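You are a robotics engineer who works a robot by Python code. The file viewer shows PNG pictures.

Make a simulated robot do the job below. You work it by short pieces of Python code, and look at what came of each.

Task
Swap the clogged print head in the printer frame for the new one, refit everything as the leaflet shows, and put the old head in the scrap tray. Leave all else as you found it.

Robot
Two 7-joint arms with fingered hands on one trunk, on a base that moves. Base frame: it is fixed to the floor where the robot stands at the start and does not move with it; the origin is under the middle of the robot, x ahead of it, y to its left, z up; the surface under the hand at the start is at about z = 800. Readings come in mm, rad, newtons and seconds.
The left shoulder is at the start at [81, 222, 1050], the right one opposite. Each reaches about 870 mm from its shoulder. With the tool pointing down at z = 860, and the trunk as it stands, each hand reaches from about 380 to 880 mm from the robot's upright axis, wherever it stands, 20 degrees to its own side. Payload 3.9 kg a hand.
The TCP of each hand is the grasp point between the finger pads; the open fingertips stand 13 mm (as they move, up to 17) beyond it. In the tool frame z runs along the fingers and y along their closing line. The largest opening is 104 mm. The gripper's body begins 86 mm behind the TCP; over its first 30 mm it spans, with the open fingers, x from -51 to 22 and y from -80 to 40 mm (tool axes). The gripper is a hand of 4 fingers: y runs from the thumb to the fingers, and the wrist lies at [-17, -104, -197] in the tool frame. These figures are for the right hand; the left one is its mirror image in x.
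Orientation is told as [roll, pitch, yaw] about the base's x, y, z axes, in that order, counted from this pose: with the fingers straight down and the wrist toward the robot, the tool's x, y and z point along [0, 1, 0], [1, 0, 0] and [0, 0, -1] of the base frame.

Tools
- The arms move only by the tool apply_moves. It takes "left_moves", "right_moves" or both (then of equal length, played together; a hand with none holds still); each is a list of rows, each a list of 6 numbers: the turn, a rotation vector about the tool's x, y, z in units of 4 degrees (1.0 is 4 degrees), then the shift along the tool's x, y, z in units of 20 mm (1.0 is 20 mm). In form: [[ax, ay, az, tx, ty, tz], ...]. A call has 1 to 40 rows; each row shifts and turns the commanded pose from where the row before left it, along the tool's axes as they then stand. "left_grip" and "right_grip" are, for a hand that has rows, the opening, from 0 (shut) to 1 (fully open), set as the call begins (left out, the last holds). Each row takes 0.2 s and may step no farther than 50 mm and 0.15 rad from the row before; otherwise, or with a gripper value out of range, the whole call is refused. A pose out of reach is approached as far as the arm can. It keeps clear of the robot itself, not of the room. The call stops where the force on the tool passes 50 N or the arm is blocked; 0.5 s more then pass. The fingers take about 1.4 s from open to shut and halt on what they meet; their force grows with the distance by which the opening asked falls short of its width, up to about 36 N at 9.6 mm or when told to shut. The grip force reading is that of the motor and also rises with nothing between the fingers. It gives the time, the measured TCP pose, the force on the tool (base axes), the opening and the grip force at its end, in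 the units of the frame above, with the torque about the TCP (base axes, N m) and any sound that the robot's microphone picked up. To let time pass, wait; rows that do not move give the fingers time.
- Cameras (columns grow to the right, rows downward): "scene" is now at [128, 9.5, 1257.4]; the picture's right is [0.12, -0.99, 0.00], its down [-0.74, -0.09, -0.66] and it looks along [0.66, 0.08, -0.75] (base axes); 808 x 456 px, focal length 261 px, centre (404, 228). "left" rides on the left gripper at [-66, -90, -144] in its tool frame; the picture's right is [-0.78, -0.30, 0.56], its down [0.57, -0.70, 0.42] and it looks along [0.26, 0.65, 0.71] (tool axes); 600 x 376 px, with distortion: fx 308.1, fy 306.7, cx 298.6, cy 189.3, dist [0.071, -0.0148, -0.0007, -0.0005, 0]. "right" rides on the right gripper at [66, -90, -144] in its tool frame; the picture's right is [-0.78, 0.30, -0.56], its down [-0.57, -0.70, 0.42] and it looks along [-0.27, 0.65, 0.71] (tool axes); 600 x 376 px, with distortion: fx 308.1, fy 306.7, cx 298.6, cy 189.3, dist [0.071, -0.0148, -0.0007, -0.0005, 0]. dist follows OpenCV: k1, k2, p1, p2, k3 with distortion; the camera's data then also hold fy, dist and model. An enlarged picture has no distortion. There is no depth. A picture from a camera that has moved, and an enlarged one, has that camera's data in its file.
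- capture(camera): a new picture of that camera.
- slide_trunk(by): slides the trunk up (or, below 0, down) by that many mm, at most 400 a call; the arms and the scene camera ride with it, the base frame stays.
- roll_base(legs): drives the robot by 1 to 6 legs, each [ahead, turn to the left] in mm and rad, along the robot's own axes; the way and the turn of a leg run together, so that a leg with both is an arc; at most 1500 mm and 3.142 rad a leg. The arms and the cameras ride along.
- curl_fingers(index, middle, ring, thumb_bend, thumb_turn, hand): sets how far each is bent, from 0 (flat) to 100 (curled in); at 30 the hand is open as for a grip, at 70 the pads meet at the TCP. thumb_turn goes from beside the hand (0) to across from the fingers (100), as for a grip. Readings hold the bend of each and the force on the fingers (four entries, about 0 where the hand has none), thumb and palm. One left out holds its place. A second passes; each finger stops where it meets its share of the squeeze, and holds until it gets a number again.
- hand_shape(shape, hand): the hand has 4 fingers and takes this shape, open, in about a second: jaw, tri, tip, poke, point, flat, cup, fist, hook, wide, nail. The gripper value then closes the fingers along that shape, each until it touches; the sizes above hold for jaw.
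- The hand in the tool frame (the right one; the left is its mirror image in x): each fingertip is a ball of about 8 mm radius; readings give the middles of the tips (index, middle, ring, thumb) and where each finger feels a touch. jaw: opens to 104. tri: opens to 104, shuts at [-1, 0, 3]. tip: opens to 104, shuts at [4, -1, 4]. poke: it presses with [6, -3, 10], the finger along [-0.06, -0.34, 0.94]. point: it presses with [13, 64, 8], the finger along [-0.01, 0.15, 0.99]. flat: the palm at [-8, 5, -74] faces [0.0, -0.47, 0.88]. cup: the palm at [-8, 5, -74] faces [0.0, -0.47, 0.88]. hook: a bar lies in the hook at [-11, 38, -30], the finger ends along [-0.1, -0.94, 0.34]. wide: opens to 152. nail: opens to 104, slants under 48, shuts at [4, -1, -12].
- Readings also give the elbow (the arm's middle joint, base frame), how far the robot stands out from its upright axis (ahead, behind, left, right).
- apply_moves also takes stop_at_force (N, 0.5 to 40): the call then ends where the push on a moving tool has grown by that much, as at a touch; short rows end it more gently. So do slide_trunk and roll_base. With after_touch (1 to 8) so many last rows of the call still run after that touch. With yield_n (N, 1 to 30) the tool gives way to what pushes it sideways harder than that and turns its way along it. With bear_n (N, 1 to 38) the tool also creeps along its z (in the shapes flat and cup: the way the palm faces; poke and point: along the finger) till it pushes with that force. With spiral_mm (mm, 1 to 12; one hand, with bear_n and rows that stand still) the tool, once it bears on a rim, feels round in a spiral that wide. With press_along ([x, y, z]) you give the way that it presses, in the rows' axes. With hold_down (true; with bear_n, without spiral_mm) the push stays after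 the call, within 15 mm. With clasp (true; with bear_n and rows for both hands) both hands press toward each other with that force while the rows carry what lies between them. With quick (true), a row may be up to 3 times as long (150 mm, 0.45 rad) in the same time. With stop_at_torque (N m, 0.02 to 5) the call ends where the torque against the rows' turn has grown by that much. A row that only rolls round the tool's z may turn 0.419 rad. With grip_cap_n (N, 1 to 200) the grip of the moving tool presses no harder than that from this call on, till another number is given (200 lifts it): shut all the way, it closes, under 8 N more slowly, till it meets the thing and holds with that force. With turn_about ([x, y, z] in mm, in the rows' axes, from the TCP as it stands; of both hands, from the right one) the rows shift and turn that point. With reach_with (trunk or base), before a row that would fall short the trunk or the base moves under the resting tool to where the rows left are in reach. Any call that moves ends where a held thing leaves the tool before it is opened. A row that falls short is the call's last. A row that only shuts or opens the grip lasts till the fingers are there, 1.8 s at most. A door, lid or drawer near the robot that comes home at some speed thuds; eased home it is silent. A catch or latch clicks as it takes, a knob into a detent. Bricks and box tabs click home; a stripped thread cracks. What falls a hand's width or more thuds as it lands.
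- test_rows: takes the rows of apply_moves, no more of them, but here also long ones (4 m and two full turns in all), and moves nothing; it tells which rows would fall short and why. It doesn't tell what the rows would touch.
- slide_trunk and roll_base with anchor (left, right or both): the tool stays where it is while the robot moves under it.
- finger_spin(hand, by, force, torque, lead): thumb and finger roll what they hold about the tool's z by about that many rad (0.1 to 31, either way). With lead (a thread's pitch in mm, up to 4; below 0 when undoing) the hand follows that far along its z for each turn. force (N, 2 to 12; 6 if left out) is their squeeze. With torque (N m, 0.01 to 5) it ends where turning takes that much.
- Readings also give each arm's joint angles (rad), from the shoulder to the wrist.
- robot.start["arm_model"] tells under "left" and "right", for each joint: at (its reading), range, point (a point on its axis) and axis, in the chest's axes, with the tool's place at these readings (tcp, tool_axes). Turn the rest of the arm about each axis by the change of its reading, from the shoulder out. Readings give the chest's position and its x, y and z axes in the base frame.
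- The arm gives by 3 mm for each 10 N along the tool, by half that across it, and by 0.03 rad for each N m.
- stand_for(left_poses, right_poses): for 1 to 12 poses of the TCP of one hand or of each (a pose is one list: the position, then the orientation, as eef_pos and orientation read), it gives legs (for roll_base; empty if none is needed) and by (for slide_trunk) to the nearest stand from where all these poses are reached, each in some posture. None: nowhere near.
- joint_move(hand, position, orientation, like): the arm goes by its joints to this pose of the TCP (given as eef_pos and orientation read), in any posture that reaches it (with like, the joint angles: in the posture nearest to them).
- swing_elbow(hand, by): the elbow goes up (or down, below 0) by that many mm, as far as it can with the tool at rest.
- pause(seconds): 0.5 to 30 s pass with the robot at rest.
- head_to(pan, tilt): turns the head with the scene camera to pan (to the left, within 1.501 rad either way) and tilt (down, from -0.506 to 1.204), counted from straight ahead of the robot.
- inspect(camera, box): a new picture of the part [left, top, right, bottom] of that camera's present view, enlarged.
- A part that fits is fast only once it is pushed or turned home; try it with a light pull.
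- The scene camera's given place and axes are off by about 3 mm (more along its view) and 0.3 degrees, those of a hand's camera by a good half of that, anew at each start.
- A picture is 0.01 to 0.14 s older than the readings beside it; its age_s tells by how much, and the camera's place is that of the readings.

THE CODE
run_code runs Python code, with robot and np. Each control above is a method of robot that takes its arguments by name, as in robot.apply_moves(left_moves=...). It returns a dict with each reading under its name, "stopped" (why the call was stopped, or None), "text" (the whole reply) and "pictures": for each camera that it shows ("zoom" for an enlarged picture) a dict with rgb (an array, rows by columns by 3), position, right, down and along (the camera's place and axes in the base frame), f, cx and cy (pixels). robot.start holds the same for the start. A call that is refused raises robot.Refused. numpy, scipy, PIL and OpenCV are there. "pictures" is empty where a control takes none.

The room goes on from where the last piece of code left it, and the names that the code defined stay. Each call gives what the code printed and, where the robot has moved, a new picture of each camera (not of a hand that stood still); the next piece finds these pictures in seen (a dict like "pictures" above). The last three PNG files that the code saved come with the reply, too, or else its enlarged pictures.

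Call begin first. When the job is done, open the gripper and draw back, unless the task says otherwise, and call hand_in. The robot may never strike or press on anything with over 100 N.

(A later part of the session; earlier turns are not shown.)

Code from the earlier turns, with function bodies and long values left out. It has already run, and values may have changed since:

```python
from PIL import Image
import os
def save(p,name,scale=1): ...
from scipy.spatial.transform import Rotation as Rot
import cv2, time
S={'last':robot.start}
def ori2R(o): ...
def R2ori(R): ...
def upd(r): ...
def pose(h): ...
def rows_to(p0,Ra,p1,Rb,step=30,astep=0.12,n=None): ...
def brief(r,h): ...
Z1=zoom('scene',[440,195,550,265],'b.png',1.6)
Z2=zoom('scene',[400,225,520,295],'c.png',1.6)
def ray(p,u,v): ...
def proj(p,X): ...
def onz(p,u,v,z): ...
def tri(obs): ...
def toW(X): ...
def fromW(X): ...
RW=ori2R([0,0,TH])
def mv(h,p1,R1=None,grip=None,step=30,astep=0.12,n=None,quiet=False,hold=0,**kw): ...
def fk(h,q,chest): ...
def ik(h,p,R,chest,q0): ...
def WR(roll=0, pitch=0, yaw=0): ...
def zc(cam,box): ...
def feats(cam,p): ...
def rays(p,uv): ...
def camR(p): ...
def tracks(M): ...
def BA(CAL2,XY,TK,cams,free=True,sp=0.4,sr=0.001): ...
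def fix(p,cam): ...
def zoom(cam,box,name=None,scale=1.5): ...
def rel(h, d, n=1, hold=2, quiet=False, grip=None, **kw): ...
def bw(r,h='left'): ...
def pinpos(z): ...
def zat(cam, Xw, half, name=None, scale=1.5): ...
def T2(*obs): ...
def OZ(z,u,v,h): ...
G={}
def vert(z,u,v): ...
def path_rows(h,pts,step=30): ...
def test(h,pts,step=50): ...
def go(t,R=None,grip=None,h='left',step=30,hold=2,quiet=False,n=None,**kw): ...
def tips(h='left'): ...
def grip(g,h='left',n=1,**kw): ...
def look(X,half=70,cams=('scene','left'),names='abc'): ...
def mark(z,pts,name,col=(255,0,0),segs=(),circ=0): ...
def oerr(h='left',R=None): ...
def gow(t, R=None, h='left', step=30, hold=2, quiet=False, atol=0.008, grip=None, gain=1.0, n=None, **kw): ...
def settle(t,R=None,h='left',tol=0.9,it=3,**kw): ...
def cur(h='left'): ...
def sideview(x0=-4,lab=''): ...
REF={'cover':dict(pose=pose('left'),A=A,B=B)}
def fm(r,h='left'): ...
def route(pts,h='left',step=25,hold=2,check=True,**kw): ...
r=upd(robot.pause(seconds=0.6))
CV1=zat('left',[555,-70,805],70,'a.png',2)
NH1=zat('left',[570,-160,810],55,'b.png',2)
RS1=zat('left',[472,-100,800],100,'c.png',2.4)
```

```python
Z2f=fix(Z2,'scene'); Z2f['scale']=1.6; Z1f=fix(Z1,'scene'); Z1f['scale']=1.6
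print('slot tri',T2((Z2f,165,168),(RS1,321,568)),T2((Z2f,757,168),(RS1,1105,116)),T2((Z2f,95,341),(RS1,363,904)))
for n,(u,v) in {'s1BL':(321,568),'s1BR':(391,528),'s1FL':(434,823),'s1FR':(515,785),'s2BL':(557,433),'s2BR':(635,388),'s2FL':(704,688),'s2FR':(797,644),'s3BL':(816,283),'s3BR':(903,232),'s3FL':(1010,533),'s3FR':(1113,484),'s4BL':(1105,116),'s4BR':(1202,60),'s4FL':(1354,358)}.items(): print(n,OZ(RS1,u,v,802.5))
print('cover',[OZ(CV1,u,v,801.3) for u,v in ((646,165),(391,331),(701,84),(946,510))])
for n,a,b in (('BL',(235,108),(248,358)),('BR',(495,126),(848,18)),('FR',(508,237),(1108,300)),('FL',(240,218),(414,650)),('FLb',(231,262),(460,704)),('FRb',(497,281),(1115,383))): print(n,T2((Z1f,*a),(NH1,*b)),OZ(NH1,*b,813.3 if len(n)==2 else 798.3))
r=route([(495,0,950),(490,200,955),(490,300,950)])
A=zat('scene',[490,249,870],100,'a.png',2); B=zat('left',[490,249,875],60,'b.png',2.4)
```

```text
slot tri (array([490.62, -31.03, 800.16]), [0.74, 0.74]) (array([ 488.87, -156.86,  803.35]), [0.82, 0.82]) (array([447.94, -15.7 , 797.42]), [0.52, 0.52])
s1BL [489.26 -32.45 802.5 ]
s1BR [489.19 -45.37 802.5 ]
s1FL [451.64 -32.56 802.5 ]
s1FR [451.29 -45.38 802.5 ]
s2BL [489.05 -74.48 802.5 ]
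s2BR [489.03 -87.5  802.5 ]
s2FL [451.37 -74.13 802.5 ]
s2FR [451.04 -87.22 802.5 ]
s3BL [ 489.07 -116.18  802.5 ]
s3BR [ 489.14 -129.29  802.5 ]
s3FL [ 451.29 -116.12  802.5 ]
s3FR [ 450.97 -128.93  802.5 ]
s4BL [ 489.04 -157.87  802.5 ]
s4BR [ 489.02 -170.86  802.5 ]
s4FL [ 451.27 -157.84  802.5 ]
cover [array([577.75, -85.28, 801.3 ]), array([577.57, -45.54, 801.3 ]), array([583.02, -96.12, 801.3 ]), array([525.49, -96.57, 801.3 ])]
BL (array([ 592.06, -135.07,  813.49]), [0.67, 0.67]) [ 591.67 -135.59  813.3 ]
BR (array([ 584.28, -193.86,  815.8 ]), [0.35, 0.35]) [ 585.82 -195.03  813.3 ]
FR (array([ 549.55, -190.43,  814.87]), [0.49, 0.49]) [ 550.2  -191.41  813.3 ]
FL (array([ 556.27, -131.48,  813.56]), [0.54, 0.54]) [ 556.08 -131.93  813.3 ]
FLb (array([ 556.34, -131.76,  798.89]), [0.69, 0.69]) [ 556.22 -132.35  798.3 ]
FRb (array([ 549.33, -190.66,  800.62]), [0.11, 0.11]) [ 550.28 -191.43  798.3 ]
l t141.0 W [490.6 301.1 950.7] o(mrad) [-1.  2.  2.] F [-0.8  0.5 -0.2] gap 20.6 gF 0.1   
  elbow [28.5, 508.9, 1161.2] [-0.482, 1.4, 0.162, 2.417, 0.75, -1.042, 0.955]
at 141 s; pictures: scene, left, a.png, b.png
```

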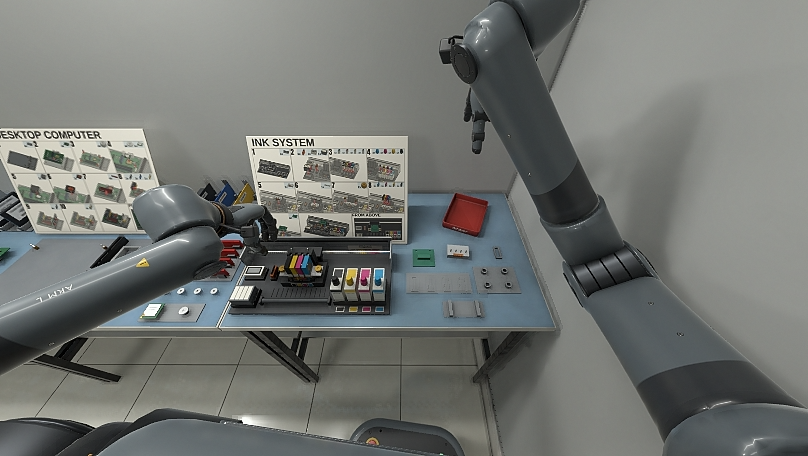

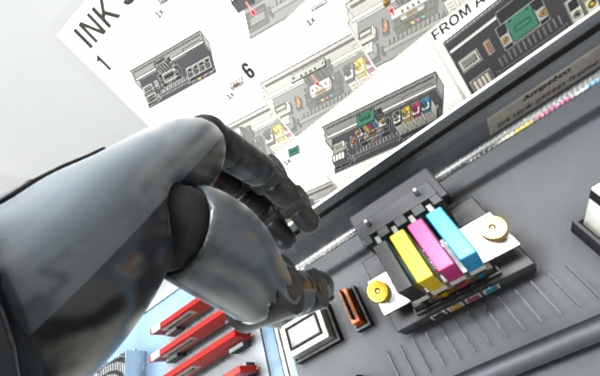

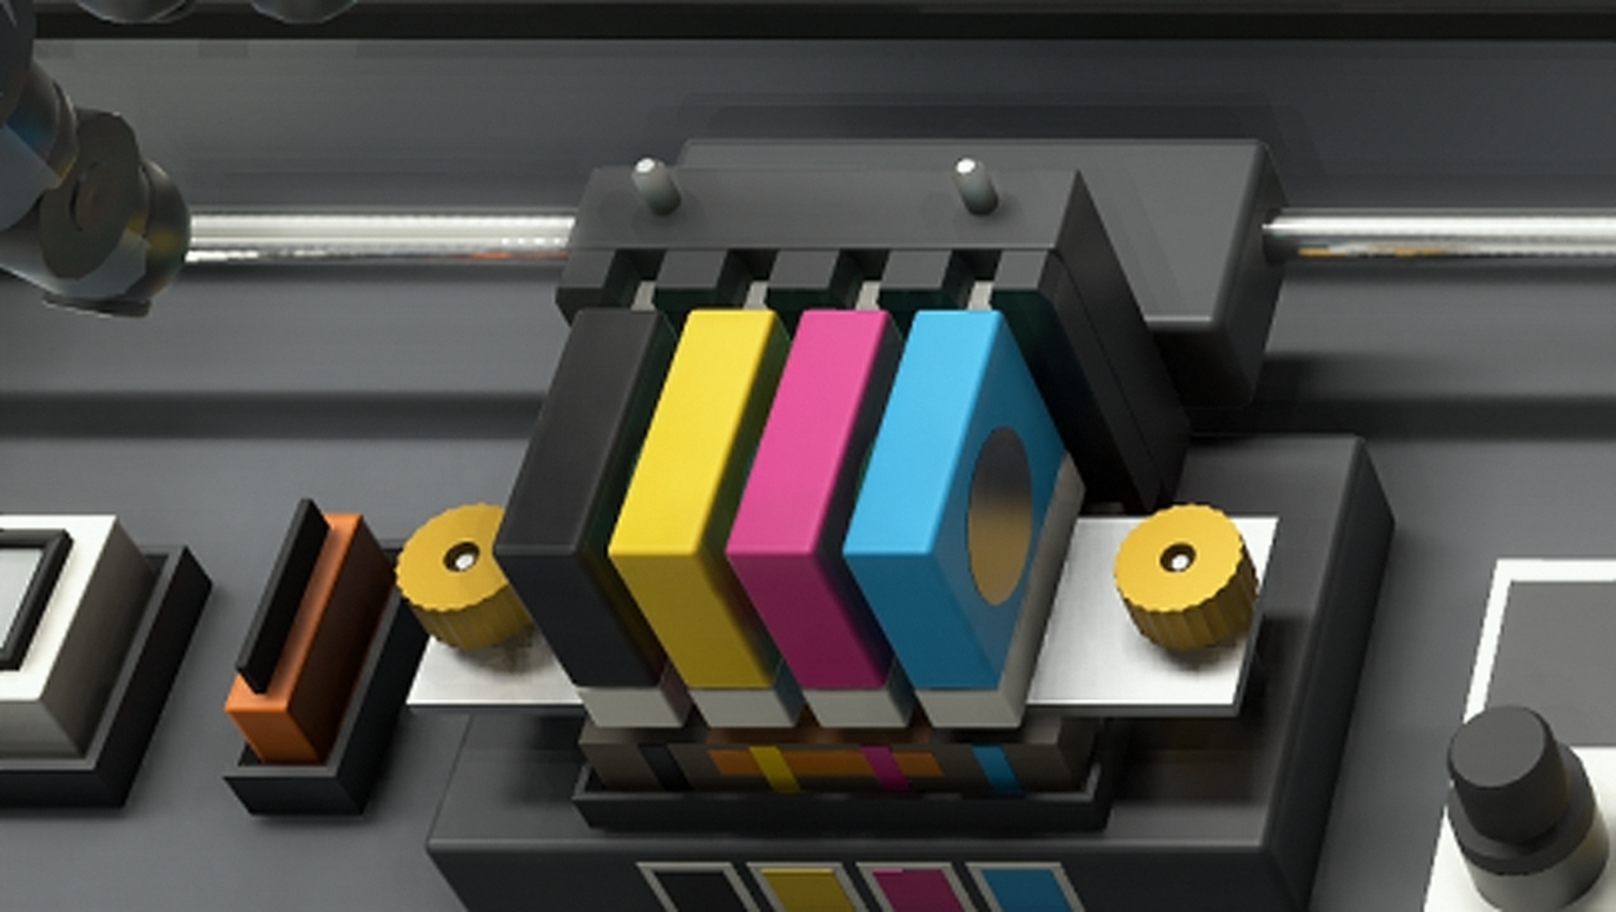

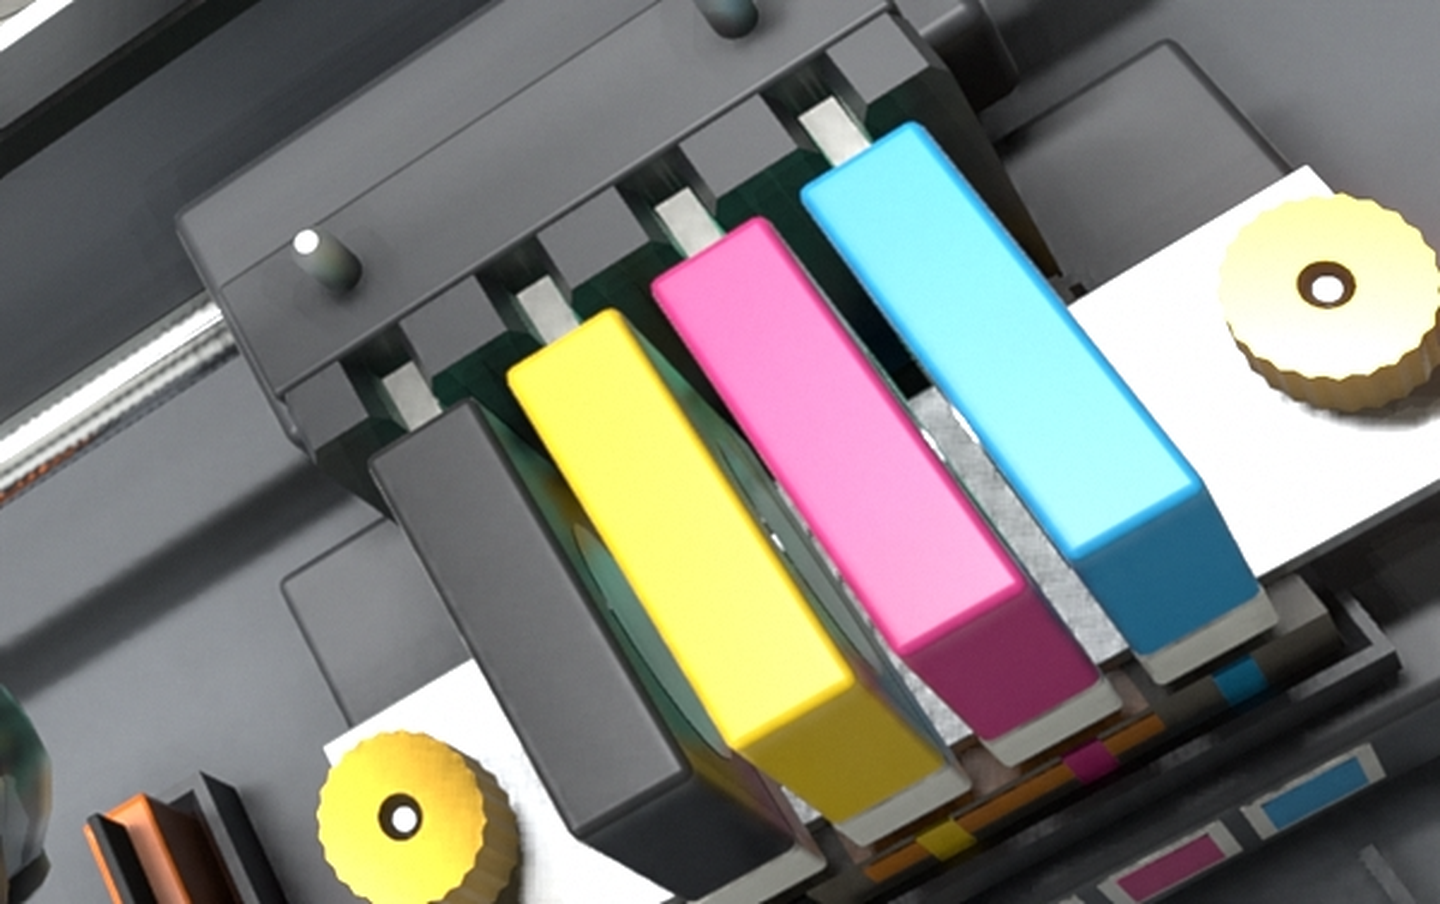

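```python
pp={'cFL':((843,554),(1075,557)),'cFR':((930,554),(1198,486)),'cBL':((918,311),(800,192)),'cBR':((996,311),(917,120)),
'mFL':((725,554),(901,654)),'mFR':((812,554),(1023,586)),'mBL':((805,311),(651,285)),'mBR':((884,311),(762,216)),
'yFL':((608,554),(735,750)),'yFR':((696,554),(853,680)),'yBL':((693,310),(507,372)),'yBR':((771,310),(613,307)),
'kFL':((494,554),(578,837)),'kFR':((577,554),(691,773)),'kBL':((578,310),(370,462)),'kBR':((657,310),(472,398)),
'ribBL':((975,282),(798,117)),'ribBR':((997,282),(833,97)),'wallFR':((1048,292),(930,66)),'toothL(c,right)':((992,292),(869,103)),'toothback':((1001,250),(828,48)),'tooth3 FR':((940,291),(796,147)),'tooth3 BR':((951,250),(759,93)),'pinL':((647,164),(306,241)),'wallBL':((596,169),(219,292)),'wallFL':((556,290),(310,455)),'studR':((1179,562),(1328,289)),'studL':((464,561),(404,819))}
for k,(a,b) in pp.items():
    G[k],e=T2((A,*a),(B,*b)); print(k,G[k],e)
```

```text
cFL [464.98 232.44 888.15] [0.52, 0.52]
cFR [465.55 222.67 887.08] [0.38, 0.38]
cBL [499.94 232.56 888.23] [0.27, 0.27]
cBR [498.99 222.22 889.82] [0.41, 0.41]
mFL [465.   246.42 888.1 ] [0.56, 0.56]
mFR [465.3  236.49 887.45] [0.4, 0.4]
mBL [499.82 246.39 888.38] [0.28, 0.28]
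mBR [499.14 236.09 889.55] [0.4, 0.4]
yFL [464.93 260.37 888.01] [0.46, 0.46]
yFR [465.42 250.34 887.26] [0.43, 0.43]
yBL [499.87 260.11 888.56] [0.32, 0.32]
yBR [499.11 249.87 889.8 ] [0.43, 0.43]
kFL [465.1  274.05 887.68] [0.47, 0.47]
kFR [465.07 264.13 887.81] [0.49, 0.49]
kBL [499.03 273.68 889.63] [0.28, 0.28]
kBR [498.52 263.45 890.56] [0.41, 0.41]
ribBL [508.28 229.08 882.79] [0.29, 0.29]
ribBR [507.64 225.91 883.71] [0.31, 0.31]
wallFR [504.73 218.48 885.4 ] [0.15, 0.15]
toothL(c,right) [503.2  224.21 888.01] [0.47, 0.47]
toothback [508.62 224.1  889.28] [0.41, 0.41]
tooth3 FR [503.46 230.77 887.8 ] [0.44, 0.44]
tooth3 BR [508.85 230.52 888.84] [0.34, 0.34]
pinL [515.89 267.79 896.89] [0.18, 0.18]
wallBL [521.24 278.45 888.65] [0.11, 0.11]
wallFL [503.44 278.38 887.65] [0.26, 0.26]
studR [482.59 203.75 858.86] [0.35, 0.35]
studL [482.5  293.03 859.03] [0.47, 0.47]
at 141 s; pictures: none, as the robot has not moved
```

```python
upd(robot.hand_shape(shape='fist',hand='left'))
CAMP=np.array([-66,-90,-144.])
def campose(camW,R): return toW(fromW(camW)-R@CAMP)
R1=WR(0,0.35,0.0); t=campose([490,249,1075],R1); print(t)
r=route([(500,300,990),(t,R1)])
TOP=zat('left',[492,249,888],45,'a.png',2.4)
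```

```text
[525.17 315.   908.87]
l t144.5 W [525.3 313.4 907.9] o(mrad) [ -2. 353.  -4.] F [-0.6  0.3 -0.2] gap 0.0 gF 0.1   
  elbow [123.5, 506.7, 1168.1] [0.187, 1.47, -0.389, 2.084, 1.178, -1.22, 0.773]
at 145 s; pictures: scene, left, a.png
```

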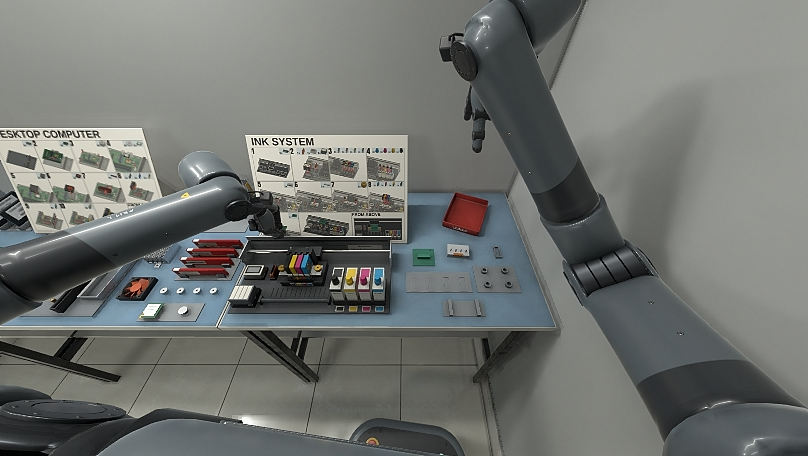

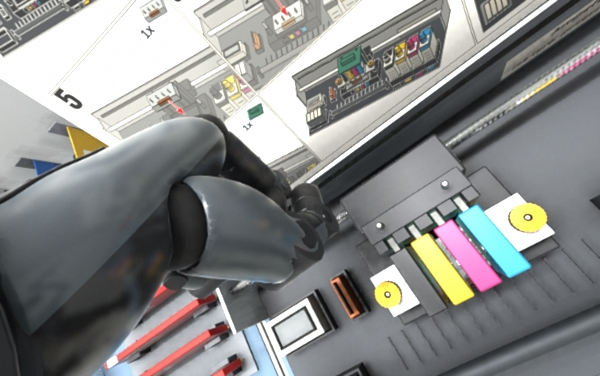

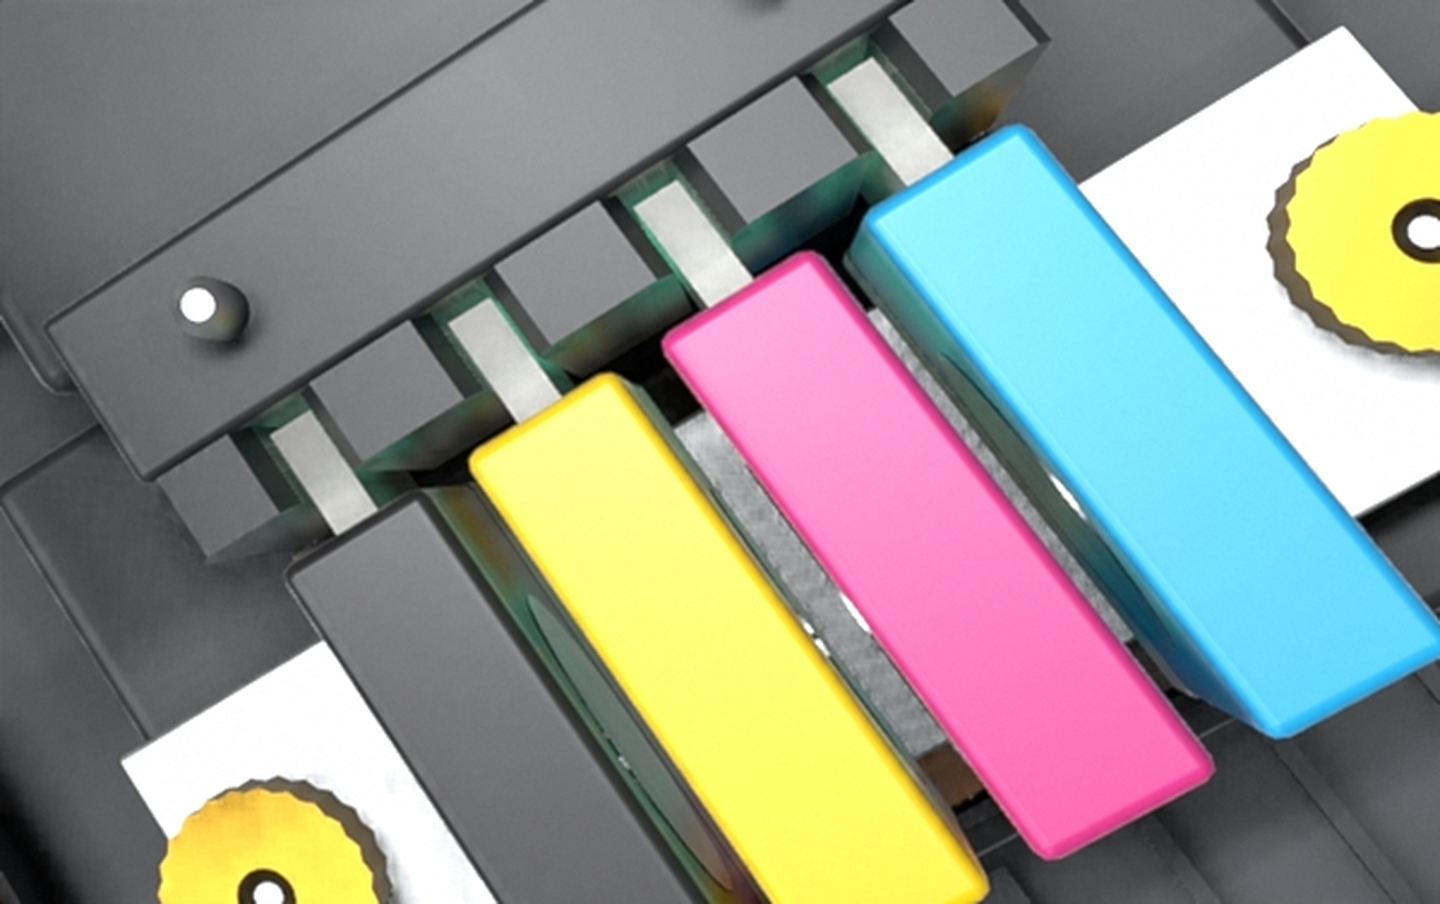

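```python
obs={'tooth3 FR':[(A,940,291),(B,796,147),(TOP,857,153)],'tooth3 BR':[(A,951,250),(B,759,93),(TOP,795,77)],'tooth3 FL':[(B,718,198),(TOP,749,222)],'tooth3 BL':[(B,681,146),(TOP,688,146)],
'toothR FL':[(A,992,292),(B,869,103),(TOP,951,95)],'toothR BL':[(A,1001,250),(B,828,48),(TOP,888,19)],
'ribc BL':[(A,975,282),(B,798,117),(TOP,826,86)],'ribc BR':[(B,833,97),(TOP,872,57)],'pinL':[(A,647,164),(B,306,241),(TOP,198,305)],
'wallBL':[(A,596,169),(B,219,292),(TOP,46,327)],'mFL':[(A,727,553),(B,903,650),(TOP,1047,852)],'mFR':[(A,812,553),(B,1019,585),(TOP,1208,767)],'mBL':[(A,806,313),(B,656,287),(TOP,670,342)],'mBR':[(A,883,313),(B,761,221),(TOP,809,258)],
'studL':[(A,464,561),(B,404,819),(TOP,268,895)],'studR':[(A,1179,562),(B,1328,289),(TOP,1425,232)],'plBL':[(B,325,747),(TOP,122,761)],'plBR':[(A,1278,518),(B,1307,167),(TOP,1342,27)]}
for k,o in obs.items(): print(k,*T2(*o))
def rect(z,u0,u1,v0,v1,h,name=None,s=12,grid=5,gam=1.0):
    us=np.arange(u1,u0,-1/s); vs=np.arange(v1,v0,-1/s); V,U=np.meshgrid(vs,us)
    uv=proj(z,fromW(np.stack([U.ravel(),V.ravel(),np.full(U.size,h)],1))).astype('float32').reshape(*U.shape,2)
    im=cv2.remap(np.asarray(z['rgb']).astype('uint8'),uv[...,0],uv[...,1],cv2.INTER_CUBIC); im=np.clip(255*(im/255.)**gam,0,255).astype('uint8')
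    if grid:
        ov=im.copy()
        for u in range(int(np.ceil(u0/grid))*grid,int(u1)+1,grid): y=int(round((u1-u)*s)); cv2.line(ov,(0,y),(im.shape[1],y),(255,0,0),1); cv2.putText(ov,str(u),(2,y-2),0,0.45,(255,0,0),1)
        for v in range(int(np.ceil(v0/grid))*grid,int(v1)+1,grid): x=int(round((v1-v)*s)); cv2.line(ov,(x,0),(x,im.shape[0]),(255,0,0),1); cv2.putText(ov,str(v),(x+2,12),0,0.45,(255,0,0),1)
        im=(0.5*im+0.5*ov).astype('uint8')
    if name: Image.fromarray(im).save(name)
    return im
rect(TOP,460,525,210,290,888,'a.png',s=15)
```

```text
tooth3 FR [503.67 231.48 887.03] [0.25, 1.05, 1.19]
tooth3 BR [509.43 231.42 887.51] [0.22, 1.12, 1.33]
tooth3 FL [503.19 239.06 888.51] [1.14, 1.14]
tooth3 BL [509.04 239.11 888.23] [1.18, 1.18]
toothR FL [503.65 225.02 886.85] [0.2, 1.17, 1.27]
toothR BL [509.35 225.04 887.72] [0.16, 1.24, 1.36]
ribc BL [508.57 229.87 881.85] [0.31, 1.02, 1.31]
ribc BR [508.19 226.84 882.77] [1.11, 1.11]
pinL [516.46 268.95 895.74] [0.49, 1.04, 1.53]
wallBL [521.97 279.65 887.35] [0.47, 0.95, 1.41]
mFL [465.19 247.03 887.59] [0.27, 1.33, 1.45]
mFR [465.26 237.27 887.32] [0.44, 1.02, 1.36]
mBL [499.86 247.05 887.4 ] [0.3, 1.0, 1.29]
mBR [499.77 237.35 887.6 ] [0.19, 1.16, 1.34]
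studL [482.66 293.99 858.5 ] [0.31, 1.2, 1.46]
studR [482.65 204.42 858.13] [0.26, 1.04, 1.28]
plBL [495.98 300.54 848.93] [1.35, 1.35]
plBR [496.49 197.49 846.86] [0.29, 0.92, 1.2]
at 145 s; pictures: a.png
```

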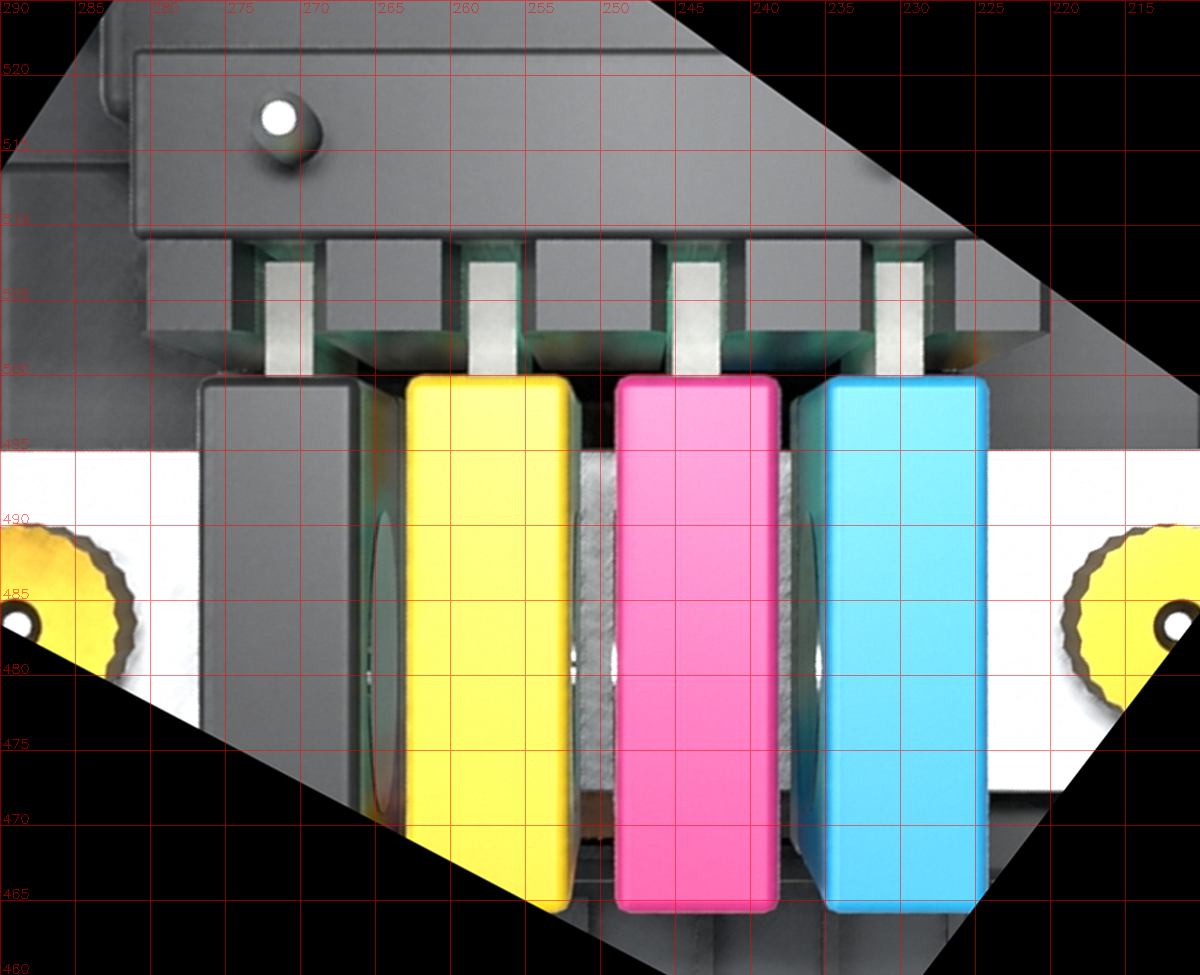

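```python
r=route([((510,305,960),WR(0,0.2,0)),((490,330,1000),WR(0,-0.3,0))])
upd(robot.hand_shape(shape='tip',hand='left')); r=grip(0.42,n=3); print(r['left_fingertips'])
FT=zoom('left',[230,150,400,350],'a.png',2.4); FT['scale']=2.4
p,R=pose('left')
mark(FT,[toW(p+R@np.array(c)) for c in ([-9.5,28.5,8.5],[-0.5,-28.5,7])],'a.png',circ=7)
```

```text
l t146.8 W [491.  332.2 999.1] o(mrad) [   2. -307.   -5.] F [ 0.4  0.2 -0.6] gap 0.0 gF 0.1   
  elbow [-44.7, 482.5, 1123.0] [-0.737, 1.141, 0.394, 2.508, 0.485, -0.853, 0.866]
l t149.8 W [490.7 332.1 999.2] o(mrad) [   2. -307.   -5.] F [-0.9 -0.7  0.1] gap 44.0 gF 0.0   
[[-9.8, 29.3, 4.4], [11.1, -3.1, -44.5], [30.4, -7.6, -53.7], [0.2, -29.4, 2.8]]
at 150 s; pictures: scene, left, a.png
```

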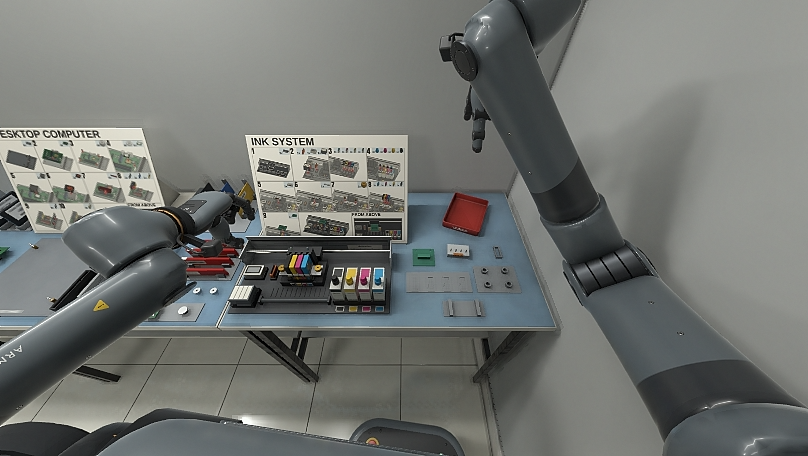

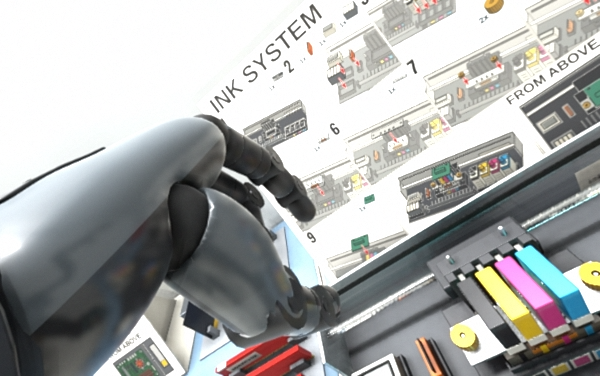

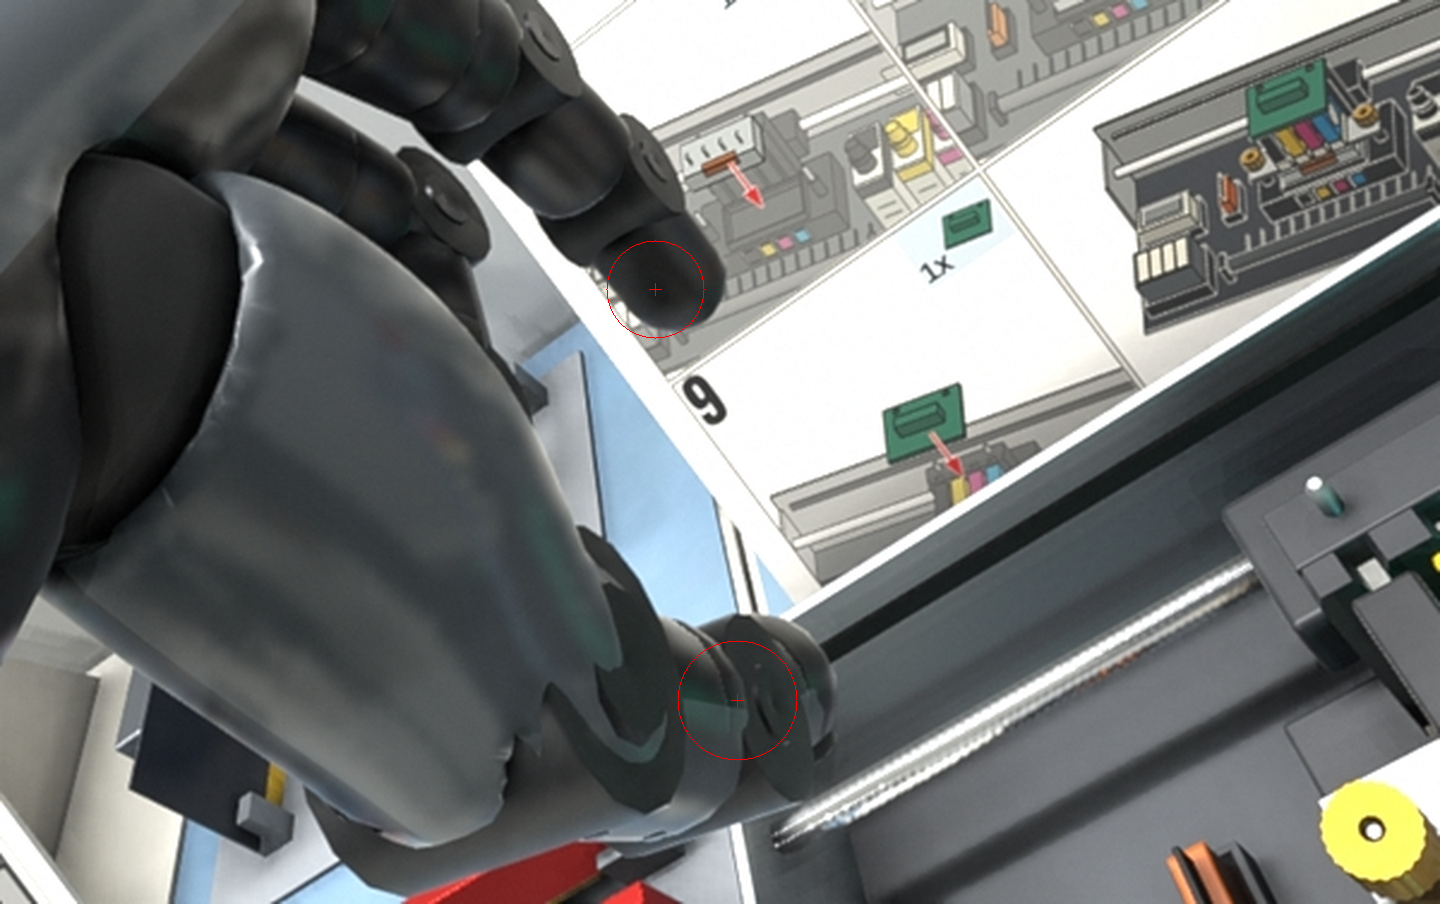

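```python
YW=0.165
def RP(phi,yaw=0,roll=0,yw=None): return WR(roll,-phi,yaw)@Rot.from_euler('z',-(YW if yw is None else yw)).as_matrix()
def balls(ft=None):
    ft=np.array(S['last']['left_fingertips'] if ft is None else ft)
    return ft[0]+[-1.7,-0.8,4.3], ft[3]+[-2.3,1.0,4.2]      # index, thumb end balls (tool frame, camera-consistent)
CT=np.array([-2.5,-28.5,7.])
def tcp_for(cW,R,c=CT): return toW(fromW(cW)-R@c)
for v in (228.3,270):
    R1=RP(0.52); print(v,tcp_for([456,v,868],R1),test('left',[(tcp_for([450,v,920],R1),R1),(tcp_for([456,v,868],R1),R1)]))
R1=RP(0.42)
for v in (-38.7,-80.6,-122.5,-164.3):
    print(v,test('left',[(tcp_for([456,228,945],R1),R1),(tcp_for([456,-10,945],R1),R1),(tcp_for([445,v,870],R1),R1),(tcp_for([445,v,822],R1),R1)]))
```

```text
228.3 [476.56 235.45 887.84] every row is in reach
270 [476.56 277.15 887.84] every row is in reach
-38.7 left hand would fall short: row 4, 5, 6, 7, 9, 10, 11 (row 4: joint 1, 4 at its end (1 is at the shoulder); short by 43.0 mm and 0.0 rad; another posture of the arm reaches the last pose; with reach_with the robot looks for a place from which the rows are in reach)
-80.6 left hand would fall short: row 4, 5, 6, 7, 9, 10, 11, 12 (row 4: joint 1, 4 at its end (1 is at the shoulder); short by 43.0 mm and 0.0 rad; another posture of the arm reaches the last pose; with reach_with the robot looks for a place from which the rows are in reach)
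-122.5 left hand would fall short: row 4, 5, 6, 7, 9, 10, 11, 12 (row 4: joint 1, 4 at its end (1 is at the shoulder); short by 43.0 mm and 0.0 rad; another posture of the arm reaches the last pose; with reach_with the robot looks for a place from which the rows are in reach)
-164.3 left hand would fall short: row 4, 5, 6, 7, 9, 10, 11, 12, 13 (row 4: joint 1, 4 at its end (1 is at the shoulder); short by 43.0 mm and 0.0 rad; another posture of the arm reaches the last pose; with reach_with the robot looks for a place from which the rows are in reach)
at 150 s; pictures: scene
```

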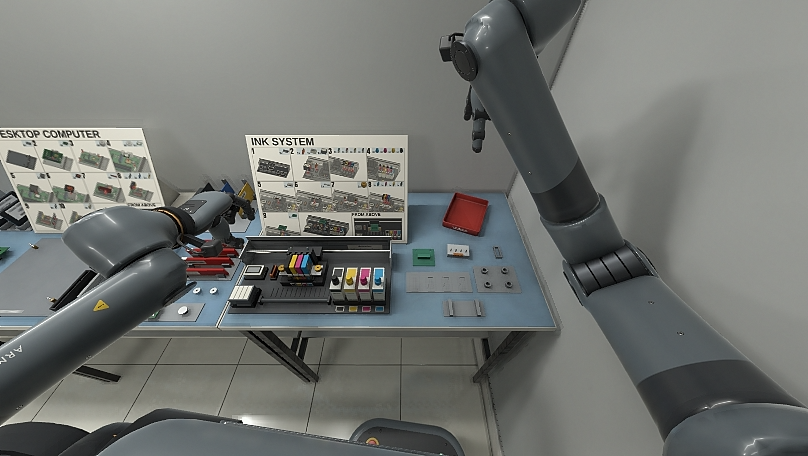

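```python
q0=np.array(S['last']['left_joint angles'])
R1=RP(0.42); R2=RP(0.52)
tg3=[('drag',tcp_for([456,228,868],R2),R2),('dragK',tcp_for([456,270,868],R2),R2),('up',tcp_for([456,228,945],R1),R1),('mid',tcp_for([470,110,945],R1),R1),('mid2',tcp_for([470,-10,945],R1),R1),('s1',tcp_for([445,-39,822],R1),R1),('s4up',tcp_for([445,-164,870],R1),R1),('s4',tcp_for([445,-164,822],R1),R1),('head',np.array([570,-163,815]),WR(0,0,-0.1)),('scrap',np.array([700,-195,825]),WR(0,-0.15,-0.4))]
for ch in ([0,0,1280],[-70,0,1200],[-70,0,1240],[-110,0,1200]):
    print(ch); q=q0.copy()
    for k,t,R in tg3:
        q,e,m,j,el=ik('left',fromW(t),R,np.array(ch,float),q); print('  ',k,q,round(e,1),round(m,2),j,el.round())
```

```text
[0, 0, 1280]
   drag [-0.58  0.53 -0.33  2.06 -0.88 -0.57  1.45] 0.0 0.45 4 [ -72.  350. 1057.]
   dragK [-0.6   0.72 -0.28  2.04 -0.88 -0.54  1.66] 0.0 0.48 4 [ -69.  398. 1090.]
   up [-0.49  0.85 -0.35  2.35 -0.46 -0.91  1.32] 0.0 0.16 4 [ -35.  427. 1099.]
   mid [-0.39  0.09 -0.52  2.22 -0.74 -0.97  0.81] 0.0 0.3 4 [ -22.  230. 1003.]
   mid2 [-0.12  0.1  -0.8   2.   -0.9  -1.24  1.1 ] 0.0 0.5 2 [ 54. 230. 990.]
   s1 [-0.14  0.14 -0.89  1.65 -1.07 -1.09  1.5 ] 0.0 0.54 2 [ 46. 240. 991.]
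   s4up [ 0.38  0.05 -1.26  1.47 -0.7  -1.55  1.68] 0.0 0.45 2 [ 188.  201. 1013.]
   s4 [ 0.47  0.07 -1.38  1.35 -0.59 -1.52  1.87] 0.0 0.48 2 [ 208.  205. 1022.]
   head [ 0.74  0.1  -1.2   1.15  0.09 -1.15  1.38] 0.0 0.5 2 [ 279.  198. 1071.]
   scrap [ 1.28 -0.21 -2.57  0.35  1.43 -0.27  1.41] 1.6 0.0 3 [ 317.   97. 1159.]
[-70, 0, 1200]
   drag [-0.31  0.64 -0.34  2.17 -0.49 -0.84  1.19] 0.0 0.34 4 [-64. 387. 968.]
   dragK [-0.33  1.04 -0.36  2.16 -0.47 -0.8   1.59] 0.0 0.36 4 [ -52.  466. 1049.]
   up [-0.16  0.09 -0.11  2.34 -0.25 -1.17  0.4 ] 0.0 0.17 4 [-18. 246. 911.]
   mid [-0.01  0.08 -0.43  2.19 -0.55 -1.26  0.68] 0.0 0.33 4 [ 23. 235. 911.]
   mid2 [ 0.23  0.1  -0.7   1.97 -0.65 -1.45  1.  ] 0.0 0.5 2 [ 90. 228. 923.]
   s1 [ 0.11  0.14 -0.85  1.73 -0.81 -1.25  1.32] 0.0 0.54 2 [ 52. 241. 914.]
   s4up [ 0.59  0.04 -1.13  1.5  -0.52 -1.58  1.55] 0.0 0.42 6 [173. 190. 964.]
   s4 [ 0.62  0.08 -1.23  1.41 -0.46 -1.53  1.7 ] 0.0 0.47 6 [180. 199. 968.]
   head [ 0.96  0.1  -1.13  1.06  0.3  -1.17  1.26] 0.0 0.5 2 [ 252.  183. 1042.]
   scrap [ 1.42 -0.14 -2.33  0.36  1.55 -0.31  1.12] 21.6 0.23 3 [ 267.  100. 1119.]
[-70, 0, 1240]
   drag [-0.33  0.56 -0.34  2.05 -0.59 -0.73  1.23] 0.0 0.46 4 [-73. 367. 997.]
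   dragK [-0.36  0.82 -0.34  2.04 -0.57 -0.69  1.47] 0.0 0.47 4 [ -70.  425. 1042.]
   up [-0.23  0.1  -0.14  2.27 -0.28 -1.03  0.45] 0.0 0.24 4 [-41. 247. 953.]
   mid [-0.09  0.09 -0.44  2.12 -0.59 -1.14  0.75] 0.0 0.39 4 [  0. 237. 950.]
   mid2 [ 0.16  0.1  -0.71  1.9  -0.7  -1.34  1.05] 0.0 0.5 2 [ 69. 230. 957.]
   s1 [ 0.08  0.13 -0.84  1.62 -0.87 -1.16  1.4 ] 0.0 0.53 2 [ 42. 237. 953.]
   s4up [ 0.61  0.07 -1.21  1.42 -0.48 -1.54  1.67] 0.0 0.47 6 [ 178.  198. 1006.]
   s4 [ 0.68  0.1  -1.36  1.32 -0.39 -1.5   1.84] 0.0 0.5 2 [ 192.  201. 1016.]
   head [ 1.02  0.1  -1.32  0.96  0.4  -1.04  1.38] 0.0 0.5 2 [ 258.  178. 1092.]
   scrap [ 1.36 -0.16 -2.57  0.35  1.49 -0.22  1.37] 34.0 0.0 3 [ 261.  104. 1140.]
[-110, 0, 1200]
   drag [-0.19  0.52 -0.3   2.06 -0.42 -0.83  1.05] 0.0 0.45 4 [-70. 359. 945.]
   dragK [-0.22  0.83 -0.32  2.06 -0.37 -0.78  1.32] 0.0 0.45 4 [-72. 430. 998.]
   up [-0.03  0.09 -0.08  2.21 -0.24 -1.17  0.41] 0.0 0.3 4 [-19. 248. 911.]
   mid [ 0.11  0.09 -0.38  2.06 -0.49 -1.25  0.7 ] 0.0 0.45 4 [ 20. 238. 916.]
   mid2 [ 0.33  0.1  -0.65  1.85 -0.58 -1.41  1.01] 0.0 0.5 2 [ 80. 226. 934.]
   s1 [ 0.21  0.12 -0.8   1.62 -0.75 -1.22  1.32] 0.0 0.52 2 [ 43. 233. 921.]
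   s4up [ 0.74  0.08 -1.16  1.4  -0.37 -1.54  1.62] 0.0 0.47 6 [168. 193. 991.]
   s4 [ 0.77  0.1  -1.28  1.31 -0.31 -1.48  1.77] 0.0 0.5 2 [173. 196. 995.]
   head [ 1.23  0.09 -1.47  0.84  0.68 -0.97  1.36] 0.0 0.49 2 [ 241.  161. 1100.]
   scrap [ 1.43 -0.13 -2.52  0.36  1.55 -0.21  1.29] 49.2 0.05 3 [ 230.  106. 1119.]
at 150 s; pictures: none, as the robot has not moved
```

```python
r=upd(robot.slide_trunk(by=85)); bw(r); print(r['chest position'])
R1=RP(0.42)
for v in (-38.7,-164.3):
    print(v,test('left',[(tcp_for([456,228,945],R1),R1),(tcp_for([470,200,945],R1),R1),(tcp_for([470,-10,945],R1),R1),(tcp_for([445,v,870],R1),R1),(tcp_for([445,v,822],R1),R1)]))
R2=RP(0.52)
r=route([(tcp_for([455,228.3,930],R2),R2),(tcp_for([450,228.3,895],R2),R2)])
def ballsW():
    p,R=pose('left'); return [toW(p+R@c) for c in balls()]
print(ballsW())
def box_segs(u0,u1,v0,v1,z0,z1):
    c=[(u0,v0),(u1,v0),(u1,v1),(u0,v1)]; s=[]
    for i in range(4):
        a,b=c[i],c[(i+1)%4]; s+=[((*a,z1),(*b,z1))]
    s+=[((u0,v0,z0),(u0,v0,z1)),((u0,v1,z0),(u0,v1,z1)),((u0,v0,z0),(u0,v1,z0)),((u1,v0,z0),(u1,v0,z1)),((u0,v0,z0),(u1,v0,z0))]
    return s
DV={'c':228.3,'m':242.2,'y':256.1,'k':270.0}
def dsegs(k,dz=0): return box_segs(464.4,500.4,DV[k]-5.5,DV[k]+5.5,848+dz,888+dz)
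def pair(A,B,name='a.png'):
    a=Image.open('_a.png'); b=Image.open('_b.png'); h=max(a.height,b.height); im=Image.new('RGB',(a.width+b.width,h)); im.paste(a,(0,0)); im.paste(b,(a.width,0)); im.save(name)
def look2(X,half=50,pts=(),segs=(),circ=0,name='a.png',sa=1.6,sb=1.6):
    A=zat('scene',X,100); A['scale']=sa; B=zat('left',X,half); B['scale']=sb
    mark(A,pts,'_a.png',segs=segs,circ=circ); mark(B,pts,'_b.png',segs=segs,circ=circ)
    a=Image.open('_a.png'); u=(proj(A,fromW(X))[0]*sa).astype(int); x0=int(np.clip(u[0]-330,0,a.width-660)); y0=int(np.clip(u[1]-300,0,a.height-600)); a=a.crop((x0,y0,x0+660,y0+600)); b=Image.open('_b.png')
    im=Image.new('RGB',(660+b.width,max(600,b.height))); im.paste(a,(0,0)); im.paste(b,(660,0)); os.remove('_a.png'); os.remove('_b.png'); im.save(name)
    A['off']=(x0,y0); B['off']=(-660,0)
    return A,B
def PX(z,u,v): return (z,u+z['off'][0],v+z['off'][1])
A,B=look2([478,232,885],60,ballsW(),dsegs('c'),circ=7)
```

```text
l t151.4 W [ 491.4  330.8 1083.7] o(mrad) [   2. -307.   -3.] F [-0.9 -0.3 -1.1] gap 44.1 gF 0.1   
[0.9, 0.7, 1285.1]
-38.7 every row is in reach
-164.3 every row is in reach
l t153.7 W [469.3 234.6 915.1] o(mrad) [ -88. -512.  186.] F [-0.2  0.1  0.6] gap 44.1 gF 0.2   
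  elbow [-78.8, 348.2, 1065.2] [-0.613, 0.517, -0.312, 2.149, -0.817, -0.597, 1.344]
[array([499.64, 227.93, 922.39]), array([448.71, 228.02, 895.27])]
at 154 s; pictures: scene, right, left, a.png
```

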